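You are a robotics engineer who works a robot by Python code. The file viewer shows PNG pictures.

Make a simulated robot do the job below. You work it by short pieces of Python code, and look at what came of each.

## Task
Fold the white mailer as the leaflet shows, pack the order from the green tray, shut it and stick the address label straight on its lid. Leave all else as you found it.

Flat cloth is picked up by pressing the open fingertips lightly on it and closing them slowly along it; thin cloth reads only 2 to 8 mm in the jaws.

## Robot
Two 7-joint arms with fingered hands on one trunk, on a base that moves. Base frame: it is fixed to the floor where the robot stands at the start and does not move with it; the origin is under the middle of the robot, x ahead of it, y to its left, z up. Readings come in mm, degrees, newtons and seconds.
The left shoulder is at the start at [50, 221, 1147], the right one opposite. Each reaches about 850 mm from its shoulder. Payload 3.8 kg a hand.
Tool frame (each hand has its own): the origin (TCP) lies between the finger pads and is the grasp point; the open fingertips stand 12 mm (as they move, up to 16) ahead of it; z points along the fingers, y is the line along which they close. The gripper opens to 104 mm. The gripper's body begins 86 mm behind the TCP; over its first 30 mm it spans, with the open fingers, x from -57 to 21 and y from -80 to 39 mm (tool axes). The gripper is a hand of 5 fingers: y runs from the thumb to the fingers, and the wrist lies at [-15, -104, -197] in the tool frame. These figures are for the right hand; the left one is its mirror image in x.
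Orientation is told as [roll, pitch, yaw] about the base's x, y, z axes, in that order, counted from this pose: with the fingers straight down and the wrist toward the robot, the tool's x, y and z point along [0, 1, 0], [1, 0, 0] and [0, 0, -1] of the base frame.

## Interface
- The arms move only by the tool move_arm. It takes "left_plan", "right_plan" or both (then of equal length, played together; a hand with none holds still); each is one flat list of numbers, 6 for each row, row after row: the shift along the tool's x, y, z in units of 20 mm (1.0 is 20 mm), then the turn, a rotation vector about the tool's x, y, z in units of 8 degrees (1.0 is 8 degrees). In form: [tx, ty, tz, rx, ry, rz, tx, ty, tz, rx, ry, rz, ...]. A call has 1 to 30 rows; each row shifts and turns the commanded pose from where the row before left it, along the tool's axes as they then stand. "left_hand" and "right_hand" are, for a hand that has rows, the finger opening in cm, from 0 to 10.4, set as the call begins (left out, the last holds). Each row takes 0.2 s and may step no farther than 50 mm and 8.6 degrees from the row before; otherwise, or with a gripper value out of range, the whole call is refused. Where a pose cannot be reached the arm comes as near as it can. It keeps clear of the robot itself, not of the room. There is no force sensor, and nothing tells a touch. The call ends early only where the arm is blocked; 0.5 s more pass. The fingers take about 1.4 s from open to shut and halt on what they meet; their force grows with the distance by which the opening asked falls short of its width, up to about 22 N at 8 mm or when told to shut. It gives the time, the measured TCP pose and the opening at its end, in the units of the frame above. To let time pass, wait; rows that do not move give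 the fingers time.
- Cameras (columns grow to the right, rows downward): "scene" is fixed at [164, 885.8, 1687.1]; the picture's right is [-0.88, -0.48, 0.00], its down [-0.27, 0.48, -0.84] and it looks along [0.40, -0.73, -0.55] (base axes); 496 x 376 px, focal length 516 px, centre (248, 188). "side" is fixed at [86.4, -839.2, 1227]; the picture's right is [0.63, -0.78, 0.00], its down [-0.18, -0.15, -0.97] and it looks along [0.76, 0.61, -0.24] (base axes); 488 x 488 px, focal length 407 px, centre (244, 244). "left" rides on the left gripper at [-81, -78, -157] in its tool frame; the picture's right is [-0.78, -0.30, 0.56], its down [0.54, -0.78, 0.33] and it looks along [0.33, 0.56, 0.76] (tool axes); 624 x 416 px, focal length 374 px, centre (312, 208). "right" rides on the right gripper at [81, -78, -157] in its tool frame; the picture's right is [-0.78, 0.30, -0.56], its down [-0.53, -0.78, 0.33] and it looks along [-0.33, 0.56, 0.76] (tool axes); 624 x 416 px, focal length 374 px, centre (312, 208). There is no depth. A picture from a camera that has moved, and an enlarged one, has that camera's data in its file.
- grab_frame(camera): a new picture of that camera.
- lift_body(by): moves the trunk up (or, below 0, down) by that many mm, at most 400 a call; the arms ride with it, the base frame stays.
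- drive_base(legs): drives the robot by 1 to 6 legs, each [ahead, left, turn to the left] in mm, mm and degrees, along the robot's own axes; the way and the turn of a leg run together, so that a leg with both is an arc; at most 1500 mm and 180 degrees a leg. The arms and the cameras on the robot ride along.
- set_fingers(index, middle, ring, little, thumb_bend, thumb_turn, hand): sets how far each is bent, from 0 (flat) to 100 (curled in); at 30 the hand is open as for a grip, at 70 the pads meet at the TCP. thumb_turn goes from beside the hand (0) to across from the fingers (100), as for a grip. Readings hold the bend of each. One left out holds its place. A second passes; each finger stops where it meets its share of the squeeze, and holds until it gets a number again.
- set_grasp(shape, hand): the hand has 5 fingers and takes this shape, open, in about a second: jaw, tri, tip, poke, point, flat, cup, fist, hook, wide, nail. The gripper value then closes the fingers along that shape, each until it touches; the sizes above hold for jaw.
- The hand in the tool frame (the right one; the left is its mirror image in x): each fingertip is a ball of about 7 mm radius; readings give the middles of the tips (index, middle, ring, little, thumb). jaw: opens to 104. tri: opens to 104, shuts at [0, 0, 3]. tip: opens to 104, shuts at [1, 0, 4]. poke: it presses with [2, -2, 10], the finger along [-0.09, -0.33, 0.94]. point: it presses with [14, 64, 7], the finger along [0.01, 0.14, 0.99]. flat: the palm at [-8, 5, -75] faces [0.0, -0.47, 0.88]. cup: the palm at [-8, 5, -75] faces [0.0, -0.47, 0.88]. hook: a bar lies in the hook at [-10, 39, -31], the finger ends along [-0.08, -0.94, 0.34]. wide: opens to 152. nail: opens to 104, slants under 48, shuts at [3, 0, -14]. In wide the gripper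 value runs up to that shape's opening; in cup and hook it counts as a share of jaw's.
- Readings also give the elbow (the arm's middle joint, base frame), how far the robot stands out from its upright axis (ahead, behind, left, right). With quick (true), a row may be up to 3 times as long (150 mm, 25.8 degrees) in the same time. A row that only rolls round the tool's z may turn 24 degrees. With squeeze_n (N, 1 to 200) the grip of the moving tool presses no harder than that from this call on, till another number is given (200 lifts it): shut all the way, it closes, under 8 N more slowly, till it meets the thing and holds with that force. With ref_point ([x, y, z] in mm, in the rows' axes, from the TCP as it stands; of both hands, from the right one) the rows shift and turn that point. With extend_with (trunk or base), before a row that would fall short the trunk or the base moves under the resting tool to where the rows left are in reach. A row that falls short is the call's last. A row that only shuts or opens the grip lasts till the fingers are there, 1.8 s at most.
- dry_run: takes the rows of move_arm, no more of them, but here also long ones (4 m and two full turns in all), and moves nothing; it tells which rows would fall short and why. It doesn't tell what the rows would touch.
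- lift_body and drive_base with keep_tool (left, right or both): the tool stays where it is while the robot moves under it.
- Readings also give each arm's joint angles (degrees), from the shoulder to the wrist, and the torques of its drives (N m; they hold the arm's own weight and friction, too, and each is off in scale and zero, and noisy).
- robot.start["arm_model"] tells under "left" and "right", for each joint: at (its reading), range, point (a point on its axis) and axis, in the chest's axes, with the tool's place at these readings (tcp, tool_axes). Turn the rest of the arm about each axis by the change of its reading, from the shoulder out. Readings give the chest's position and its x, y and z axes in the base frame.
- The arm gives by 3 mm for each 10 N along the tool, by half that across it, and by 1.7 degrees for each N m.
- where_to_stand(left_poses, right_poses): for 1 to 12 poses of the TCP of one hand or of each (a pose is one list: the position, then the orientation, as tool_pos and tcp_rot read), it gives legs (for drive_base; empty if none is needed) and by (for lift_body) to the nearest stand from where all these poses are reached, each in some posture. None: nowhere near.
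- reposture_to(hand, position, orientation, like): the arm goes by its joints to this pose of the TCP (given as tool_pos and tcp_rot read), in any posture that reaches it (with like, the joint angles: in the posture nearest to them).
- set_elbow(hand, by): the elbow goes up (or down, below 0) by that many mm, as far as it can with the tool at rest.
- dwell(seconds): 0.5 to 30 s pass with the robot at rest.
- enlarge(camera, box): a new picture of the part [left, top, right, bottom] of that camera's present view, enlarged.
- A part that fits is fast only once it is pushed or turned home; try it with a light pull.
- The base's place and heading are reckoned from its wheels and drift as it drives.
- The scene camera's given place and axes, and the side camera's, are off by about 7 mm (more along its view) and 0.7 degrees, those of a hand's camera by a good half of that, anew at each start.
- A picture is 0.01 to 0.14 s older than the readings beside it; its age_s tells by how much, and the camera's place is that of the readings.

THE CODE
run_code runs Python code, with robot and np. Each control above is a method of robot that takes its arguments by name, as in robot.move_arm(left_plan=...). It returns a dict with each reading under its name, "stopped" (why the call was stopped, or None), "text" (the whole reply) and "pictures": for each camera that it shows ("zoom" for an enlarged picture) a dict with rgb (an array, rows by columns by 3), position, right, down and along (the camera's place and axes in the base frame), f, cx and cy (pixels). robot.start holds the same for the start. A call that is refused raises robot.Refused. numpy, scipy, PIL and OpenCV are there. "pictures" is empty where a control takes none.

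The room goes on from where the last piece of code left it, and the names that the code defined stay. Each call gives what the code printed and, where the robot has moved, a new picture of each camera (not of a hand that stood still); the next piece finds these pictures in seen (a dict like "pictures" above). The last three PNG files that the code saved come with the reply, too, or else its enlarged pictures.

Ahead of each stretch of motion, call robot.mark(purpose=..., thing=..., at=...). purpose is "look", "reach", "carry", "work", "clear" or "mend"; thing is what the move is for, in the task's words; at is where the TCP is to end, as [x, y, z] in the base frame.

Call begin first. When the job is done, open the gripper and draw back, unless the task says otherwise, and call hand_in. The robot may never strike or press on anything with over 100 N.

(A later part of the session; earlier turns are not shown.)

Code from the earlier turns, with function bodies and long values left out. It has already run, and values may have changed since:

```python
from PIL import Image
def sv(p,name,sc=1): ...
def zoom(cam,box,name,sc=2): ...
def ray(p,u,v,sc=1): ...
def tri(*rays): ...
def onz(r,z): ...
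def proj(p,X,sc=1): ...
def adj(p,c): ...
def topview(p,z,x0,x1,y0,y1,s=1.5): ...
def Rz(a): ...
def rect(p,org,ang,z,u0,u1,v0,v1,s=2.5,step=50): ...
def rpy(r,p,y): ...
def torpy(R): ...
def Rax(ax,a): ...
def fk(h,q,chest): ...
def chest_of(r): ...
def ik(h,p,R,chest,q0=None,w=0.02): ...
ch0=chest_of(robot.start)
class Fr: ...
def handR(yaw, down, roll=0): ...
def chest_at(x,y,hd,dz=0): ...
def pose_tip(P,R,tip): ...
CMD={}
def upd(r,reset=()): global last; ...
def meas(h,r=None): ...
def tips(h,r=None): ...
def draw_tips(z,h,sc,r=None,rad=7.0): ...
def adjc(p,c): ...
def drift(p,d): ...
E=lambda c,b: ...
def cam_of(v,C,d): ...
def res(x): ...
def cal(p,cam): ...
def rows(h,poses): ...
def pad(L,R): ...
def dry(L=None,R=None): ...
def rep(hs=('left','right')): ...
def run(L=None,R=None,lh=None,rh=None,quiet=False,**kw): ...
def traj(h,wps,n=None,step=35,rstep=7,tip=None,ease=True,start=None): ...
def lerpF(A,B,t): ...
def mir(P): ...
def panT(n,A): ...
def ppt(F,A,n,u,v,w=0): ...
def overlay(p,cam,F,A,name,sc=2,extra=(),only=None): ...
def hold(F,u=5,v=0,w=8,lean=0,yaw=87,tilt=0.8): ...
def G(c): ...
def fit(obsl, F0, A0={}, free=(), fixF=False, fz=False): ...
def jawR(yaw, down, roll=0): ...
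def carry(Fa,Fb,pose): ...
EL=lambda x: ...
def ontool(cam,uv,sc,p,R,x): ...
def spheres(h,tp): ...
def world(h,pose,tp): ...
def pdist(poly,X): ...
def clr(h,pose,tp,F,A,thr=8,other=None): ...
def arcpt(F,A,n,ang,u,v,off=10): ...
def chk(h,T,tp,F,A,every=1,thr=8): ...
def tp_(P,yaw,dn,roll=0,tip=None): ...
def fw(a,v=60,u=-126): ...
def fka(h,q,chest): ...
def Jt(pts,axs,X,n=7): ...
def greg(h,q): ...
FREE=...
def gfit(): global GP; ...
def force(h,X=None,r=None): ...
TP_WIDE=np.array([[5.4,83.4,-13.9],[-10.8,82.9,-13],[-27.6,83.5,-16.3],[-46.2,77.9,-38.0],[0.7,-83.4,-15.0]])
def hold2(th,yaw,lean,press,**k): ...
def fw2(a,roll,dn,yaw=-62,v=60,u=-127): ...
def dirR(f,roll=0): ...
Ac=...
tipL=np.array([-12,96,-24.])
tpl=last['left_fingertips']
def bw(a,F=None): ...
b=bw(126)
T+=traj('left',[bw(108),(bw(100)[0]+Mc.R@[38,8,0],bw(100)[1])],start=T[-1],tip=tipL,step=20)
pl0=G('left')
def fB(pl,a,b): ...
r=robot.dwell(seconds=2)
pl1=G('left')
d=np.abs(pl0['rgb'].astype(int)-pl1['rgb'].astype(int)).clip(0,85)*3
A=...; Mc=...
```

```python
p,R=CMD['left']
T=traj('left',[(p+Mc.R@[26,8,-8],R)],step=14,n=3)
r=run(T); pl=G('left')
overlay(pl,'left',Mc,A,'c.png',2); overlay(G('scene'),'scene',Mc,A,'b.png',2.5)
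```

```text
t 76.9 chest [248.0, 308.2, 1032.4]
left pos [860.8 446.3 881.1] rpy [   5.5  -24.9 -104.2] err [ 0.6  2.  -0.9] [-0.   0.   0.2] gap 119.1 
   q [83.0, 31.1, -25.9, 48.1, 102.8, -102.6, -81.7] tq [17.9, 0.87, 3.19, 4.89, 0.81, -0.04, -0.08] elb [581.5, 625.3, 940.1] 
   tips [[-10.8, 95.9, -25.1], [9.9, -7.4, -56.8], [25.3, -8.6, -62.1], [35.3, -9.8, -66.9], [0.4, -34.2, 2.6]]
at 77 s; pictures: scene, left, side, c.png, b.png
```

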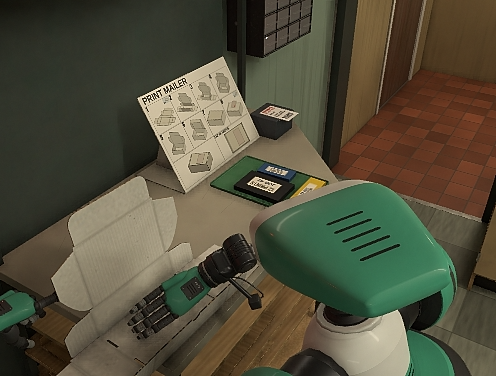

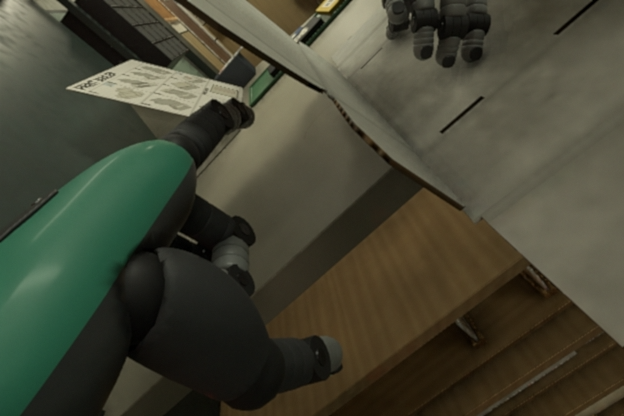

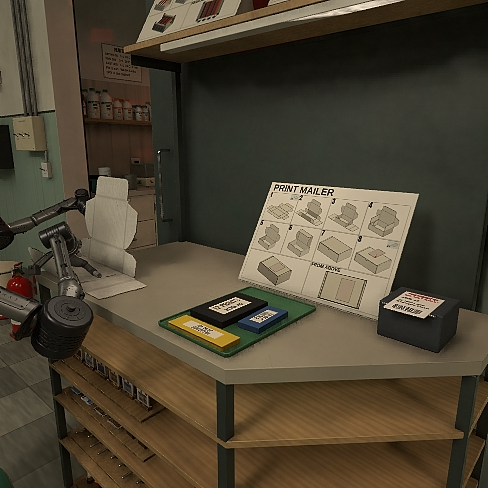

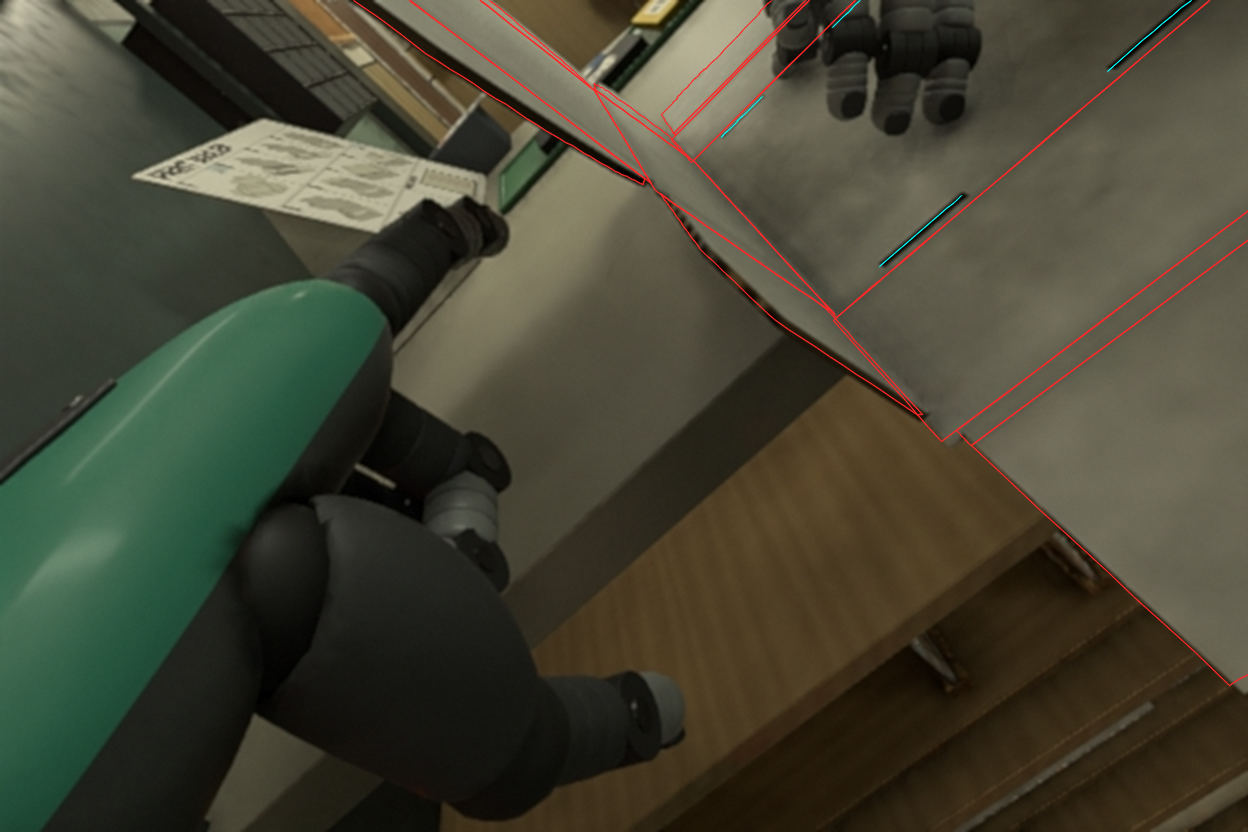

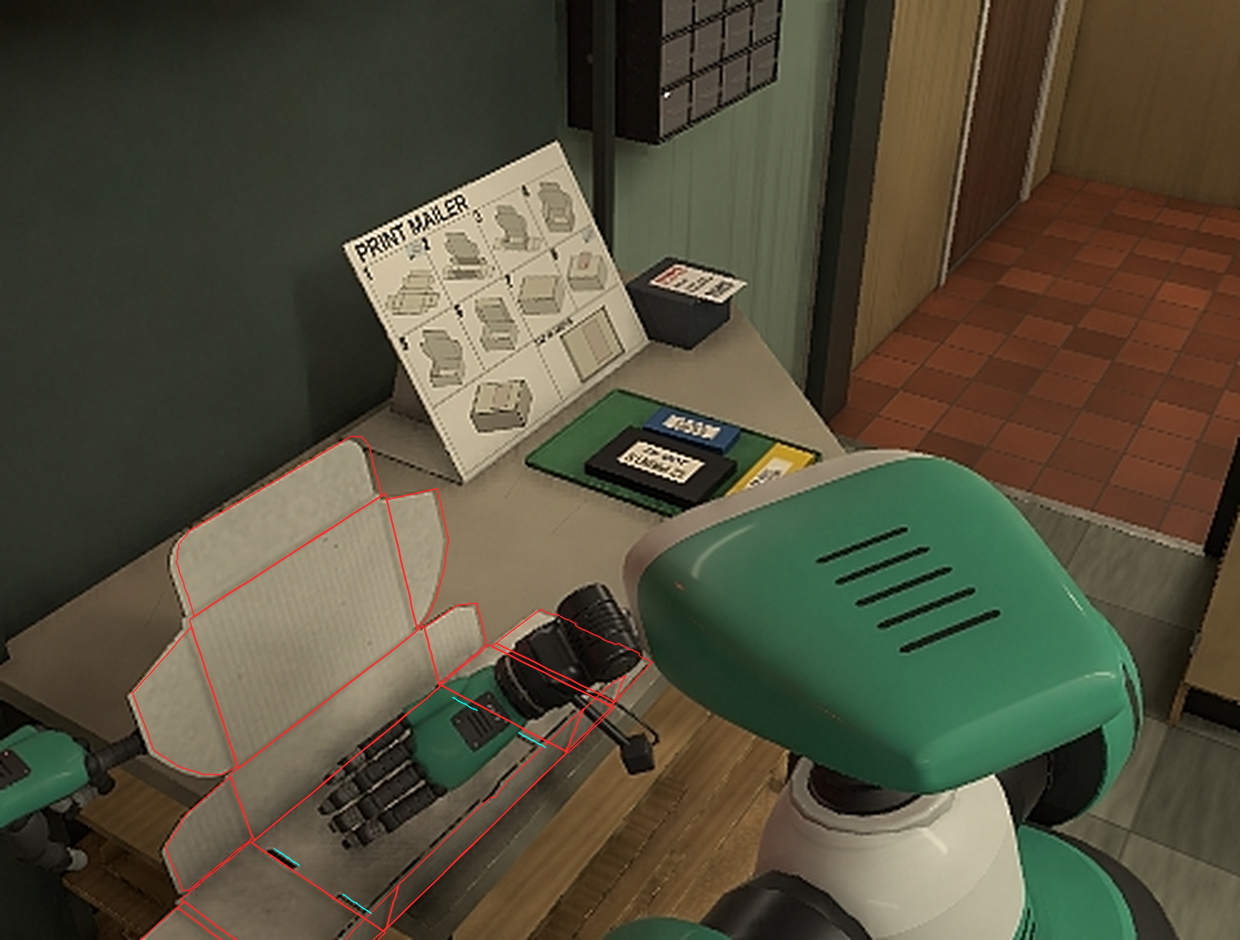

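```python
Ac=dict(F=72.6,B=79,lid=1)
thR=(CMD['right'][0]+CMD['right'][1]@TP_WIDE[4])[:2]
for dy,ln in[(0,43),(10,43),(14,46),(18,46)]:
    H=hold2(thR,83.6+dy,ln,9)
    print(dy,ln,[c for c in clr('right',H,TP_WIDE,Mc,dict(Ac,B=132,lid=0),8) if c[:2] not in('ba','SR','TA')],ik('right',*H,chest_of(last),last['right_joint angles'])[:2])
def bw2(a,u=163):
    R,t=panT('B',{'B':a}); psi=np.radians(np.interp(a,[80,120,135],[-2,-12,-16])); f=Mc.R@R@np.array([np.sin(psi),-np.cos(psi),0.1])
    return pose_tip(ppt(Mc,{'B':a},'B',u,88,-10),dirR(f,5),tipL)
for a in(80,100,120,128,135): print(a,clr('left',bw2(a),tpl,Mc,dict(Ac,B=a),6),ik('left',*bw2(a),chest_of(last),last['left_joint angles'])[:2])
```

```text
0 43 ['F:wrist 7', 'B:little -2', 'B:little_tip -7', 'lid:little -8', 'lid:little_tip -7', 'lid:palm -8', 'lid:wrist -5', 'tuck:wrist -3', 'lfR:wrist -4'] (array([ 67.7,  38.5, -56.3, 128. ,  45.1, -62.3, -29.1]), np.float64(0.00010162590550420637))
10 43 ['F:wrist 5', 'lid:little 7', 'lid:palm 4', 'lid:wrist -4', 'tuck:wrist 2', 'lfR:wrist -6'] (array([ 67.4,  42.3, -55. , 128.2,  57.5, -57.3, -41.8]), np.float64(0.004059493006702744))
14 46 ['F:thumb 5', 'F:palm 2', 'F:wrist -2', 'lid:wrist 4', 'eFR:wrist 4', 'lfR:wrist 1'] (array([ 66.2,  44.7, -54.8, 129.4,  59.9, -53.3, -47.6]), np.float64(0.005930781400780575))
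18 46 ['F:index 5', 'F:thumb 3', 'F:palm 0', 'F:wrist -2', 'lid:wrist 4', 'eFR:wrist 2', 'lfR:wrist -0'] (array([ 65.4,  45.6, -53.4, 129.1,  65.7, -52.7, -54.2]), np.float64(0.008124713907639589))
80 ['lid:index -0', 'lid:index_tip 0', 'lfL:index -0'] (array([ 72.9,  34.1, -22.7,  64.1, 106.6, -98.5, -75.4]), np.float64(0.005600617750182917))
100 ['lid:index 1', 'lid:index_tip 1', 'lfL:index 2'] (array([ 69.1,  40.1, -22. ,  78.6, 105.5, -97.4, -66.8]), np.float64(0.008319552663026822))
120 ['lid:index 2', 'lid:index_tip 1', 'lfL:index 4'] (array([ 61.2,  47.1, -18.1,  94.5, 103.9, -93.3, -56.8]), np.float64(0.0115816753935919))
128 ['lid:index 3', 'lid:index_tip 1', 'lfL:index 5'] (array([ 56.3,  49.4, -14.7, 100.9, 102.5, -91.2, -52.6]), np.float64(0.013256839839088591))
135 ['lid:index 3', 'lid:index_tip 1', 'lfL:index 6'] (array([ 50.6,  49.9,  -9.9, 106.4, 100.1, -90.2, -48.7]), np.float64(0.014884647547160984))
at 77 s; pictures: none, as the robot has not moved
```

```python
H4=hold2(thR,95.6,44,9)
def rock(P,a,tp=TP_WIDE):
    p,R=P; th=p+R@tp[4]; d=R[:,1].copy(); d[2]=0; ax=np.cross(d,[0,0,1]); S=Rax(ax,a)@R; return th-S@tp[4],S
Rp=[rock(hold2(thR,83.6,43,5),3),rock(hold2(thR,89.6,43.5,5),3.5),rock(hold2(thR,95.6,44,5),3),H4]
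Lp=traj('left',[bw2(76)],tip=tipL,n=4)+[bw2(a) for a in(86,96,106,115,122,128,132,133,133,133)]
r=dry(Lp,Rp)
robot.mark(purpose='work',thing='back wall of the mailer',at=list(Lp[-1][0]))
r=run(Lp,Rp); print('left pushes',force('left',tipL),'right pushes',force('right'),Mc.inv(tips('left'))[0])
A=dict(Ac,B=132,lid=0)
overlay(G('left'),'left',Mc,A,'a.png',2)
T=traj('left',[bw2(110),bw2(90),(bw2(80)[0]+Mc.R@[10,10,-8],bw2(80)[1])],tip=tipL,step=20)
r=run(T); A=dict(Ac,B=89,lid=0)
overlay(G('left'),'left',Mc,A,'c.png',2); overlay(G('scene'),'scene',Mc,A,'b.png',2.5)
```

```text
14 rows: every row is in reach
left fingertips at the last pose, as now bent (base frame): [[715.0, 366.0, 927.0], [737.0, 473.0, 937.0], [752.0, 476.0, 943.0], [762.0, 477.0, 949.0], [734.0, 487.0, 872.0]]
right fingertips at the last pose, as now bent (base frame): [[663.0, 345.0, 852.0], [676.0, 347.0, 862.0], [686.0, 349.0, 877.0], [685.0, 342.0, 905.0], [683.0, 179.0, 854.0]]
t 80.2 chest [249.3, 308.5, 1030.8]
left pos [730.8 455.2 885.2] rpy [  4.5 -13.  -91.9] err [-0.4  2.2  3.4] [-0.2  0.4  0.2] gap 123.6 
   q [54.6, 54.6, -15.9, 104.7, 105.2, -86.6, -50.1] tq [10.77, 4.08, 5.12, 1.99, 0.27, -0.33, -0.3] elb [480.3, 732.7, 895.0] 
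   tips [[-13.4, 99.1, -26.9], [9.9, -7.4, -56.8], [25.3, -8.6, -62.1], [35.3, -9.8, -66.9], [0.4, -34.2, 2.6]]
right pos [686.5 264.9 848.9] rpy [-44.3  -1.9  95.6] err [0.7 0.4 6.2] [ 0.5 -0.2 -0. ] gap 151.1 
   q [68.2, 43.7, -54.9, 129.3, 59.5, -55.5, -43.5] tq [4.52, 3.84, 4.96, 0.63, 0.45, -1.42, 0.01] elb [414.6, -127.0, 887.0] 
   tips [[6.7, 83.0, -14.3], [-10.9, 81.9, -12.3], [-27.6, 83.9, -16.8], [-46.2, 77.9, -38.0], [-0.2, -84.3, -16.7]]
left pushes [-1.8  2.2 -1.4] right pushes [ -0.2  -0.8 -13.3] [18.4 87.8 79.6]
t 81.9 chest [249.5, 308.5, 1030.7]
left pos [835.8 435.  869. ] rpy [   5.5  -27.2 -104.9] err [-0.8  0.7  1.3] [-0.2  0.2 -0.1] gap 122.1 
   q [75.3, 33.6, -23.8, 58.9, 106.5, -99.9, -78.4] tq [16.74, 1.83, 3.97, 4.74, 0.7, -0.02, -0.06] elb [561.3, 639.7, 909.6] 
   tips [[-11.5, 98.0, -27.0], [9.9, -7.4, -56.8], [25.3, -8.6, -62.1], [35.3, -9.8, -66.9], [0.4, -34.2, 2.6]]
at 82 s; pictures: scene, right, left, side, a.png, c.png, b.png
```

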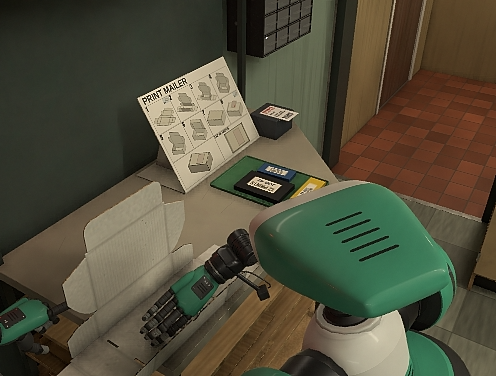

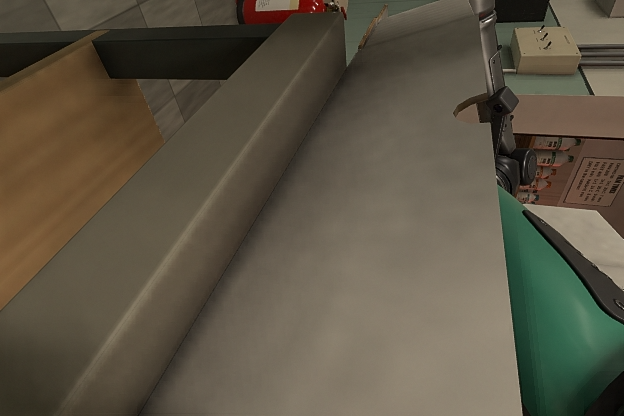

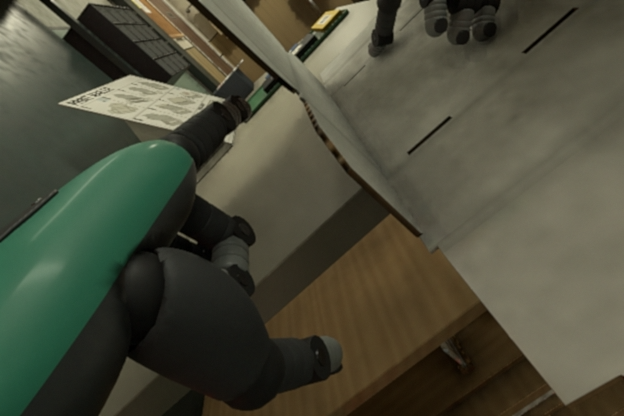

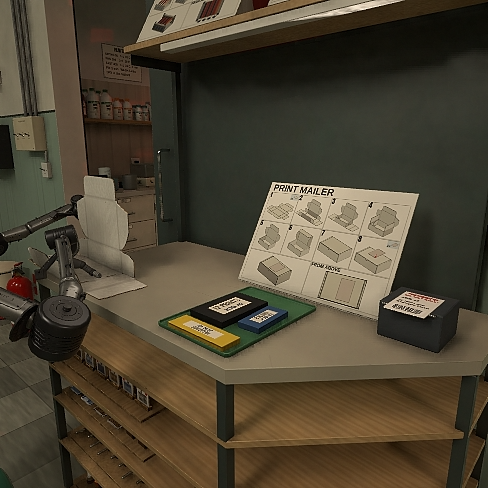

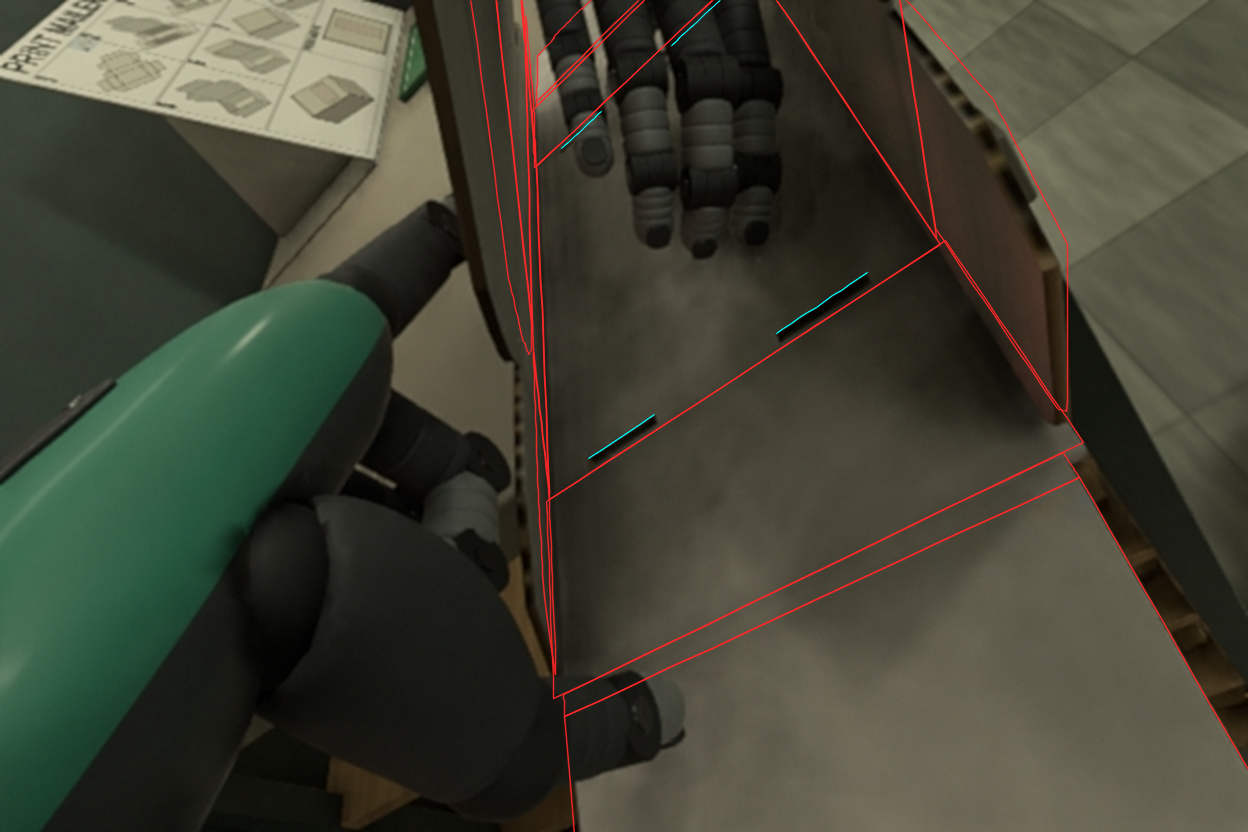

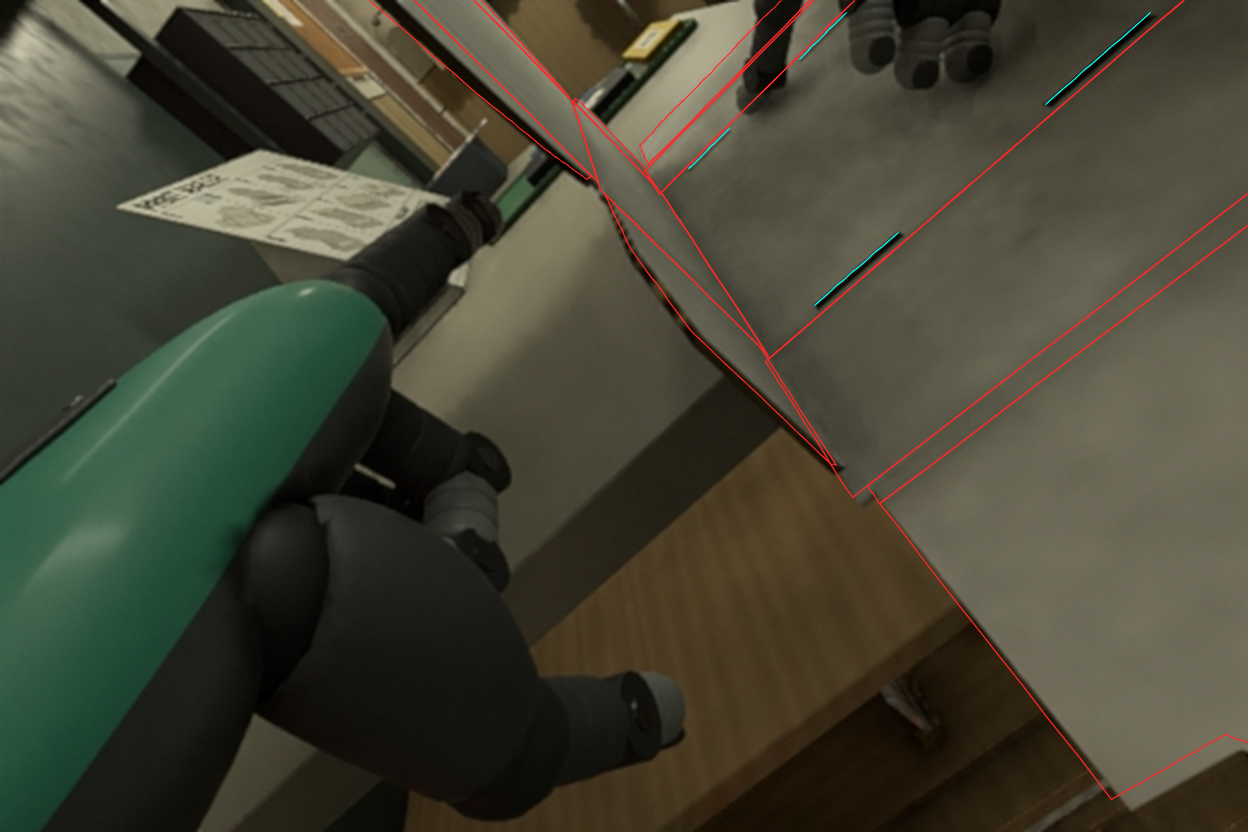

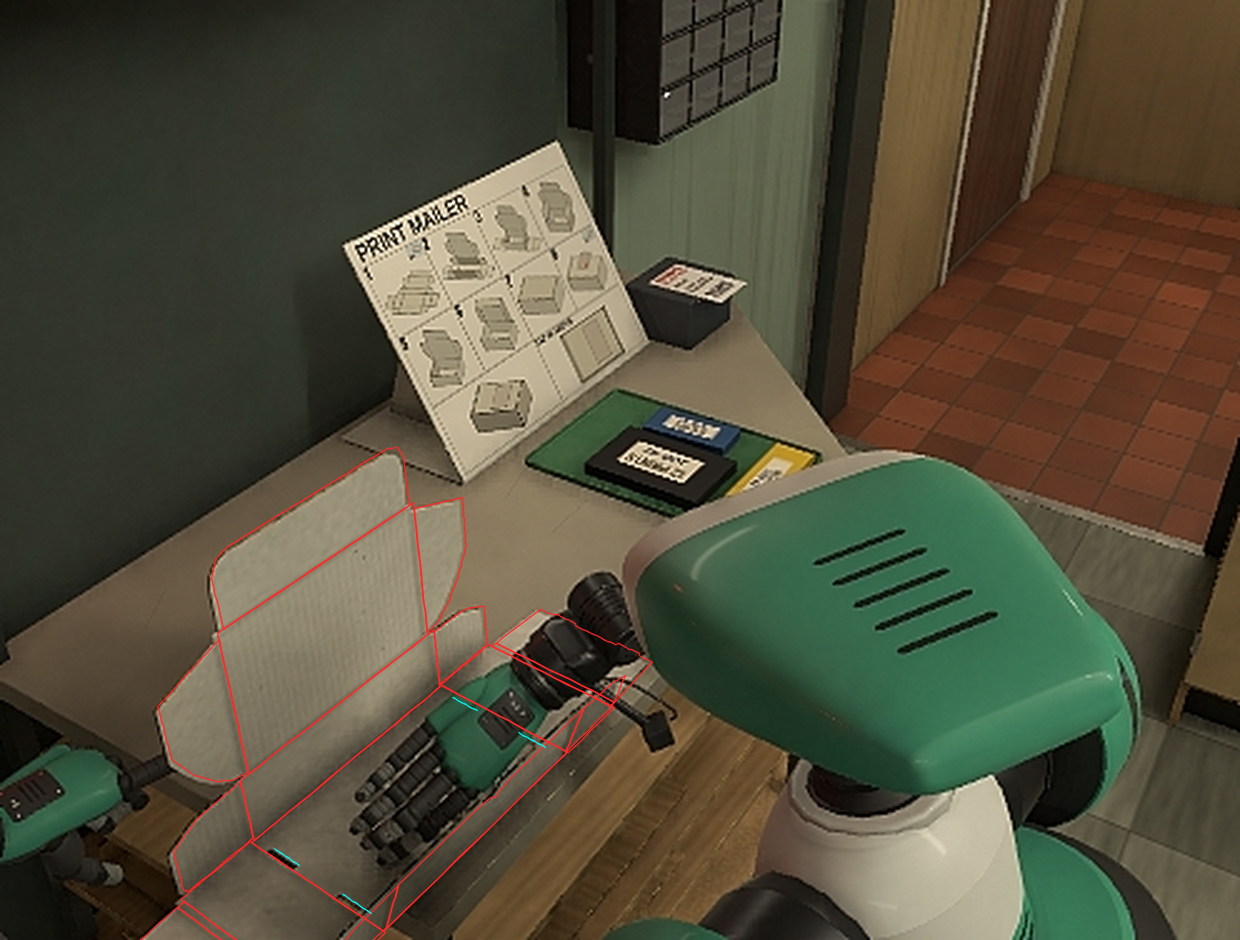

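```python
Ac=dict(F=72.6,B=89.5,lid=0); Mc=Fr(685.5,280.5,-6.3)
tipL=np.array([-11.5,97,-25.5])
def earB(a,s=1,r=52,h=30,dn=36,F=None,A=None,yaw=None):
    F=F or Mc; n='eB'+('L' if s>0 else 'R'); B=dict(A or Ac); B[n]=a
    y=np.interp(a,[0,60,130],[-94,-84,-78]) if yaw is None else yaw
    return pose_tip(ppt(F,B,n,73.5+h,s*(113.5+r),-10),handR(F.ang+s*y,dn,0),tipL*[s,1,1])
chU=(ch0[0]*0+np.array([204,315,1160.]),Rz(-8.1)@ch0[1])
Hn=hold2(Mc.p(3,-100,0)[:2],Mc.ang+90,4,-18)
q=[55,30,-10,60,70,-100,-70]
for a in(-20,0,30,60,90,110,130):
    P=earB(a); q,e,pts=ik('left',*P,chU,q); print(a,round(e),q.round(0),clr('left',P,tpl,Mc,dict(Ac,eBL=max(a,0)),6))
p,R=CMD['left']
Lp=traj('left',[tp_(Mc.p(112,150,62),-102,22,2),earB(-22)],tip=tipL,step=25)
p,R=CMD['right']
Rp=traj('right',[(p+[0,0,24],R),Hn],n=len(Lp)); 
chk('left',Lp,tpl,Mc,Ac)
for i,P in enumerate(Rp): print(i,[c for c in clr('right',P,TP_WIDE,Mc,Ac,6) if c[:2] not in('ba','TA','SR')],end='')
r=dry(Lp,Rp)
```

```text
-20 0 [  68.   25.  -22.   45.   62. -102.  -89.] []
0 0 [  63.   28.  -20.   54.   63. -104.  -87.] ['eBL:index -1', 'eBL:index_tip -0']
30 0 [  52.   32.  -15.   71.   66. -105.  -76.] ['eBL:index 2', 'eBL:index_tip 0']
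60 0 [  43.   34.  -11.   85.   66. -104.  -66.] ['eBL:index 5', 'eBL:index_tip 1']
90 0 [  39.   33.  -10.   92.   66. -103.  -59.] ['eBL:index_tip 1']
110 0 [  38.   31.  -11.   94.   64. -103.  -55.] ['eBL:index_tip 1']
130 0 [  39.   30.  -12.   95.   62. -102.  -52.] ['eBL:index 6', 'eBL:index_tip 1']
0 []1 []2 []3 []4 []5 []6 []7 rows: every row is in reach
left fingertips at the last pose, as now bent (base frame): [[804.0, 426.0, 885.0], [843.0, 521.0, 929.0], [858.0, 519.0, 934.0], [869.0, 517.0, 939.0], [841.0, 558.0, 874.0]]
right fingertips at the last pose, as now bent (base frame): [[690.0, 348.0, 879.0], [707.0, 346.0, 879.0], [724.0, 345.0, 884.0], [739.0, 337.0, 906.0], [678.0, 180.0, 881.0]]
at 82 s; pictures: scene, side
```

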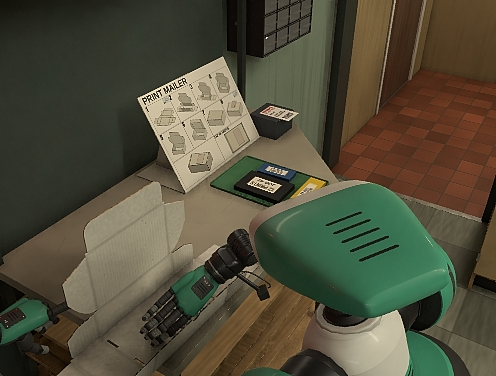

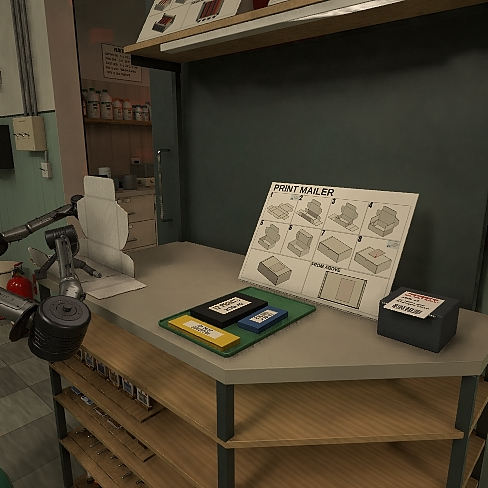

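```python
Hn=hold2(Mc.p(3,-114,0)[:2],Mc.ang+90,4,-30)
p,R=CMD['right']
Rp=traj('right',[(p+[0,0,24],R),Hn],n=len(Lp)); Lp,Rp=pad(Lp,Rp)
robot.mark(purpose='reach',thing='left back ear of the mailer',at=list(Lp[-1][0]))
r=run(Lp[:2],Rp[:2],quiet=True); r=run(Lp[2:],Rp[2:],rh=12.2,quiet=True)
r=robot.lift_body(by=130,keep_tool='both'); upd(r); print(r['stopped'],r['chest position'],r['chest axes'],r['right_shape']); rep()
for h in('left','right'): FREE.append((h,r[h+'_joint angles'],r[h+'_joint torques']))
gfit()
overlay(G('right'),'right',Mc,Ac,'a.png',2); overlay(G('left'),'left',Mc,Ac,'c.png',2); overlay(G('scene'),'scene',Mc,Ac,'b.png',2.5)
```

```text
None [199.1, 315.8, 1169.8] [[0.9823, -0.142, -0.1218], [0.1431, 0.9897, -0.0001], [0.1205, -0.0174, 0.9926]] wide
left pos [834.8 524.  870.8] rpy [  -0.3    7.9 -100.4] err [ 0.9  1.8 -0.2] [-0.   0.3 -0.1] gap 122.9 
   q [74.0, 30.6, -46.9, 39.7, 83.2, -93.5, -89.8] tq [18.36, 0.5, 3.67, 4.09, 0.5, -0.34, -0.1] elb [535.7, 621.0, 1083.2] 
   tips [[-12.2, 99.0, -26.7], [9.9, -7.4, -56.8], [25.3, -8.6, -62.1], [35.3, -9.8, -66.9], [0.4, -34.2, 2.6]]
right pos [686.7 250.5 874.7] rpy [-3.9 -0.7 83.8] err [-0.2  0.8 -1.1] [0.2 0.1 0.1] gap 121.2 
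   q [64.1, 28.9, -61.7, 89.8, 83.7, -68.8, -44.5] tq [12.34, 2.22, 13.05, 3.79, 0.49, 0.59, 0.0] elb [418.7, -60.3, 1031.7] 
   tips [[5.4, 66.8, -3.0], [-10.6, 67.6, -0.5], [-26.8, 68.4, -4.7], [-43.1, 66.1, -24.7], [0.6, -68.2, -2.8]]
gfit [1.09, 2.12, 1.15, 0.22, 0.59, -0.0] 0.7663366112762351
at 88 s; pictures: scene, right, left, side, a.png, c.png, b.png
```

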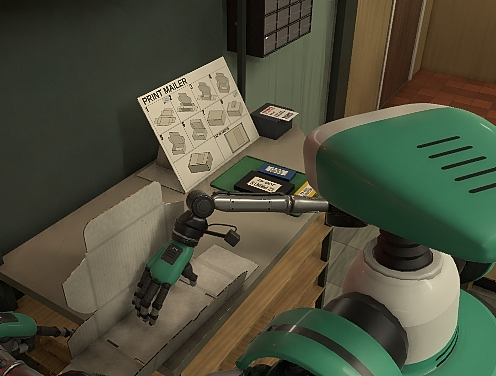

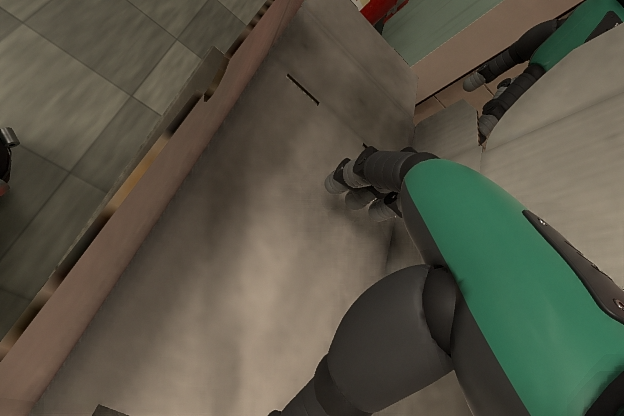

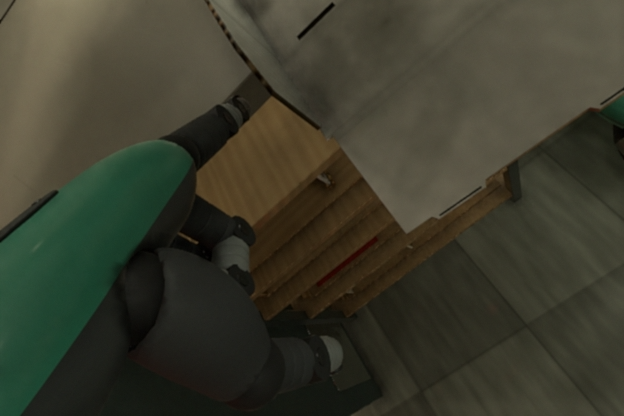

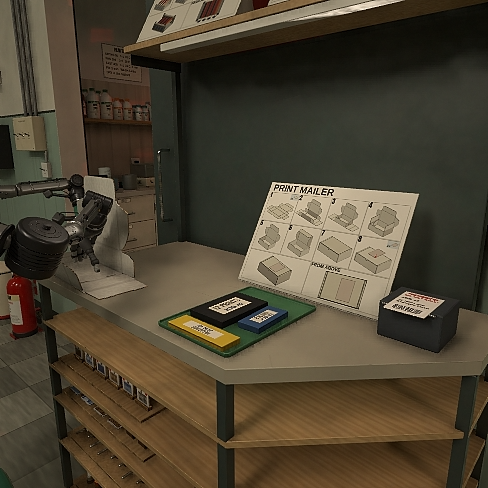

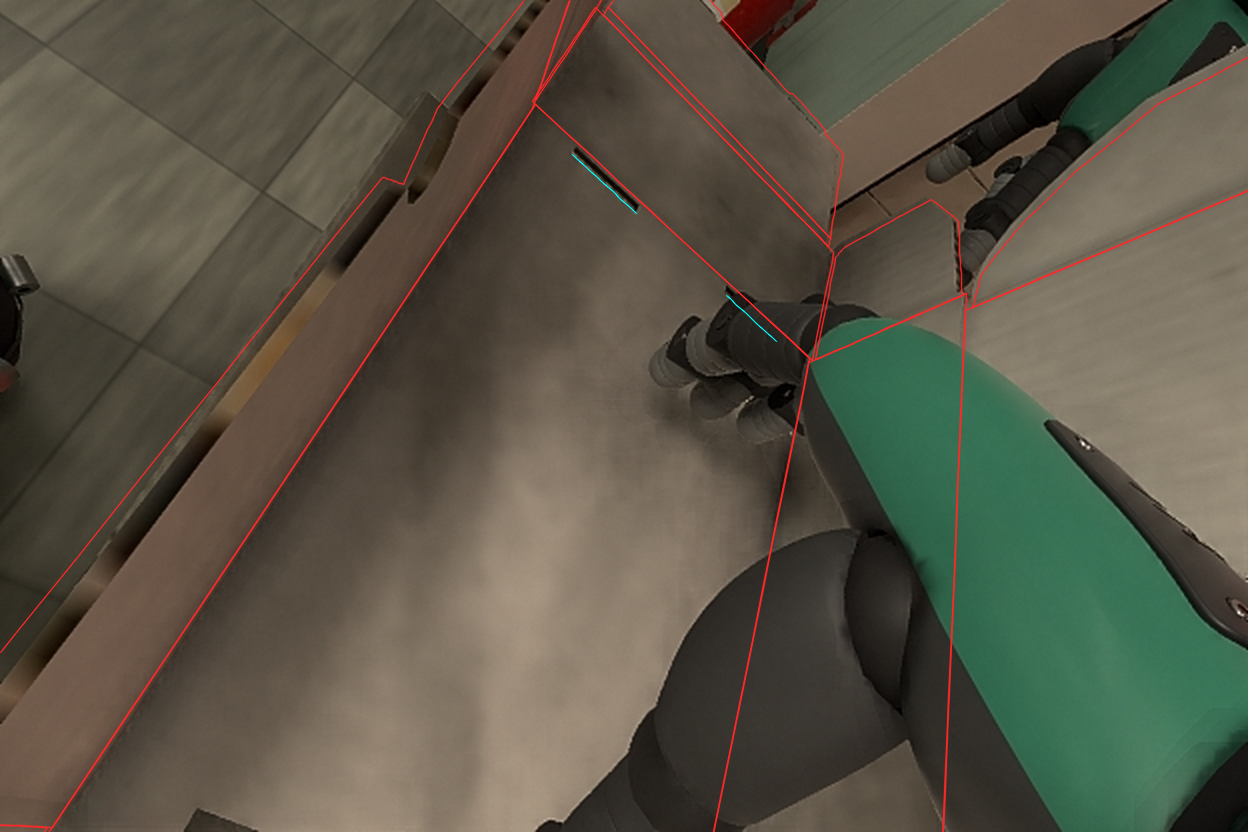

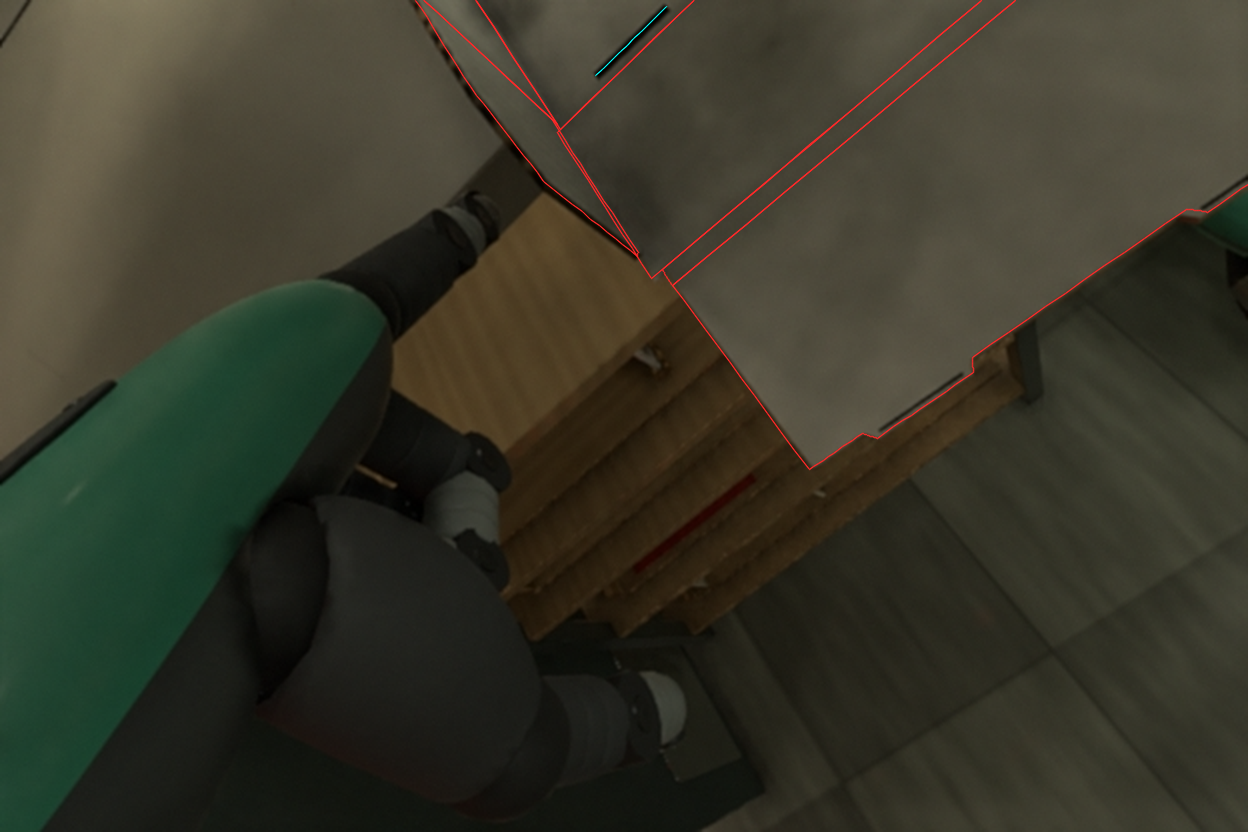

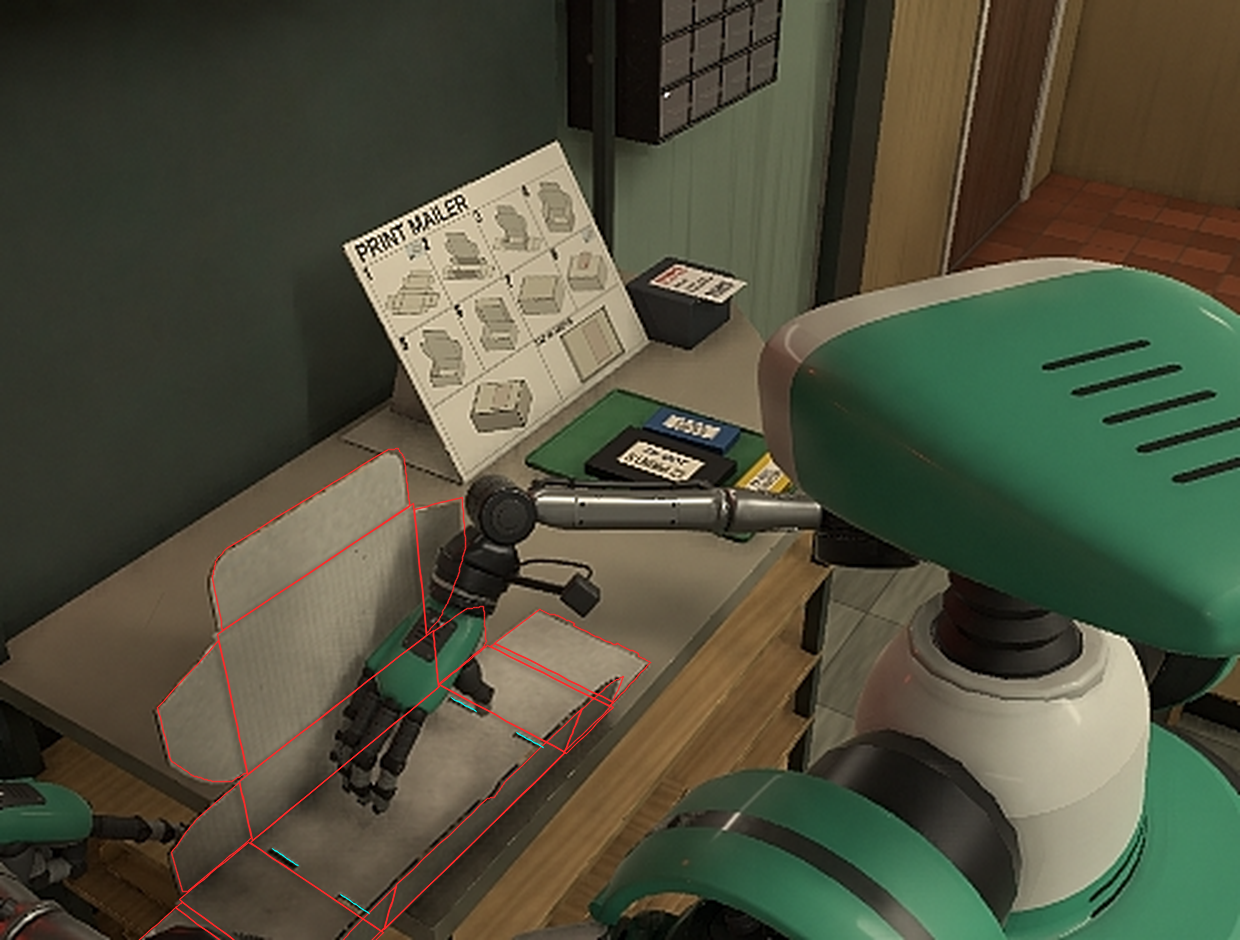

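```python
TP_W2=np.array(last['right_fingertips']); tipL=np.array([-12,98,-26.])
thR=Mc.p(3,-100,0)[:2]
Rp=[hold2(thR,Mc.ang+90,4,p,tp=TP_W2) for p in(-10,-2,5,10)]
angs=[-18,-12,-5,8,24,40,56,72,88,103,116,126,131,131]
Lp=[earB(a) for a in angs]
Lp+=traj('left',[earB(105),(earB(85)[0]+Mc.R@[-4,22,6],earB(85)[1])],start=Lp[-1],tip=tipL,step=20)
r=dry(Lp,Rp)
robot.mark(purpose='work',thing='left back ear of the mailer',at=list(earB(131)[0]))
r=run(Lp,Rp); print('right pushes',force('right'))
A=dict(Ac,eBL=92)
overlay(G('right'),'right',Mc,A,'a.png',2); overlay(G('left'),'left',Mc,A,'c.png',2); overlay(G('scene'),'scene',Mc,A,'b.png',2.5)
```

```text
19 rows: every row is in reach
left fingertips at the last pose, as now bent (base frame): [[721.0, 427.0, 891.0], [739.0, 528.0, 936.0], [754.0, 530.0, 941.0], [765.0, 530.0, 946.0], [729.0, 564.0, 880.0]]
right fingertips at the last pose, as now bent (base frame): [[686.0, 316.0, 852.0], [703.0, 316.0, 851.0], [719.0, 314.0, 856.0], [733.0, 310.0, 877.0], [678.0, 182.0, 851.0]]
t 93.3 chest [196.0, 317.7, 1172.4]
left pos [728.8 528.4 877.6] rpy [  0.1   7.8 -87.7] err [-0.6 -0.1  0.3] [-0.2 -0.1  0.4] gap 119.8 
   q [49.5, 54.6, -37.9, 88.2, 89.2, -84.0, -59.3] tq [13.9, 4.15, 6.3, 3.24, 0.36, -0.1, -0.08] elb [442.6, 733.7, 1051.8] 
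   tips [[-10.6, 96.0, -24.4], [9.9, -7.4, -56.8], [25.3, -8.6, -62.1], [35.3, -9.8, -66.9], [0.4, -34.2, 2.6]]
right pos [686.1 250.1 857.3] rpy [-4.6 -1.1 84.1] err [0.3 1.6 9.3] [ 0.4 -0.6  0.4] gap 123.1 
   q [61.9, 28.7, -62.1, 88.3, 83.0, -66.6, -47.2] tq [5.78, 2.98, 3.67, 0.86, -0.21, -0.58, 0.05] elb [412.3, -57.3, 1023.6] 
   tips [[5.4, 66.8, -3.0], [-10.6, 67.6, -0.5], [-26.8, 68.4, -4.7], [-43.1, 66.1, -24.7], [0.7, -68.3, -5.0]]
right pushes [ -1.3   2.  -16.7]
at 93 s; pictures: scene, right, left, side, a.png, c.png, b.png
```

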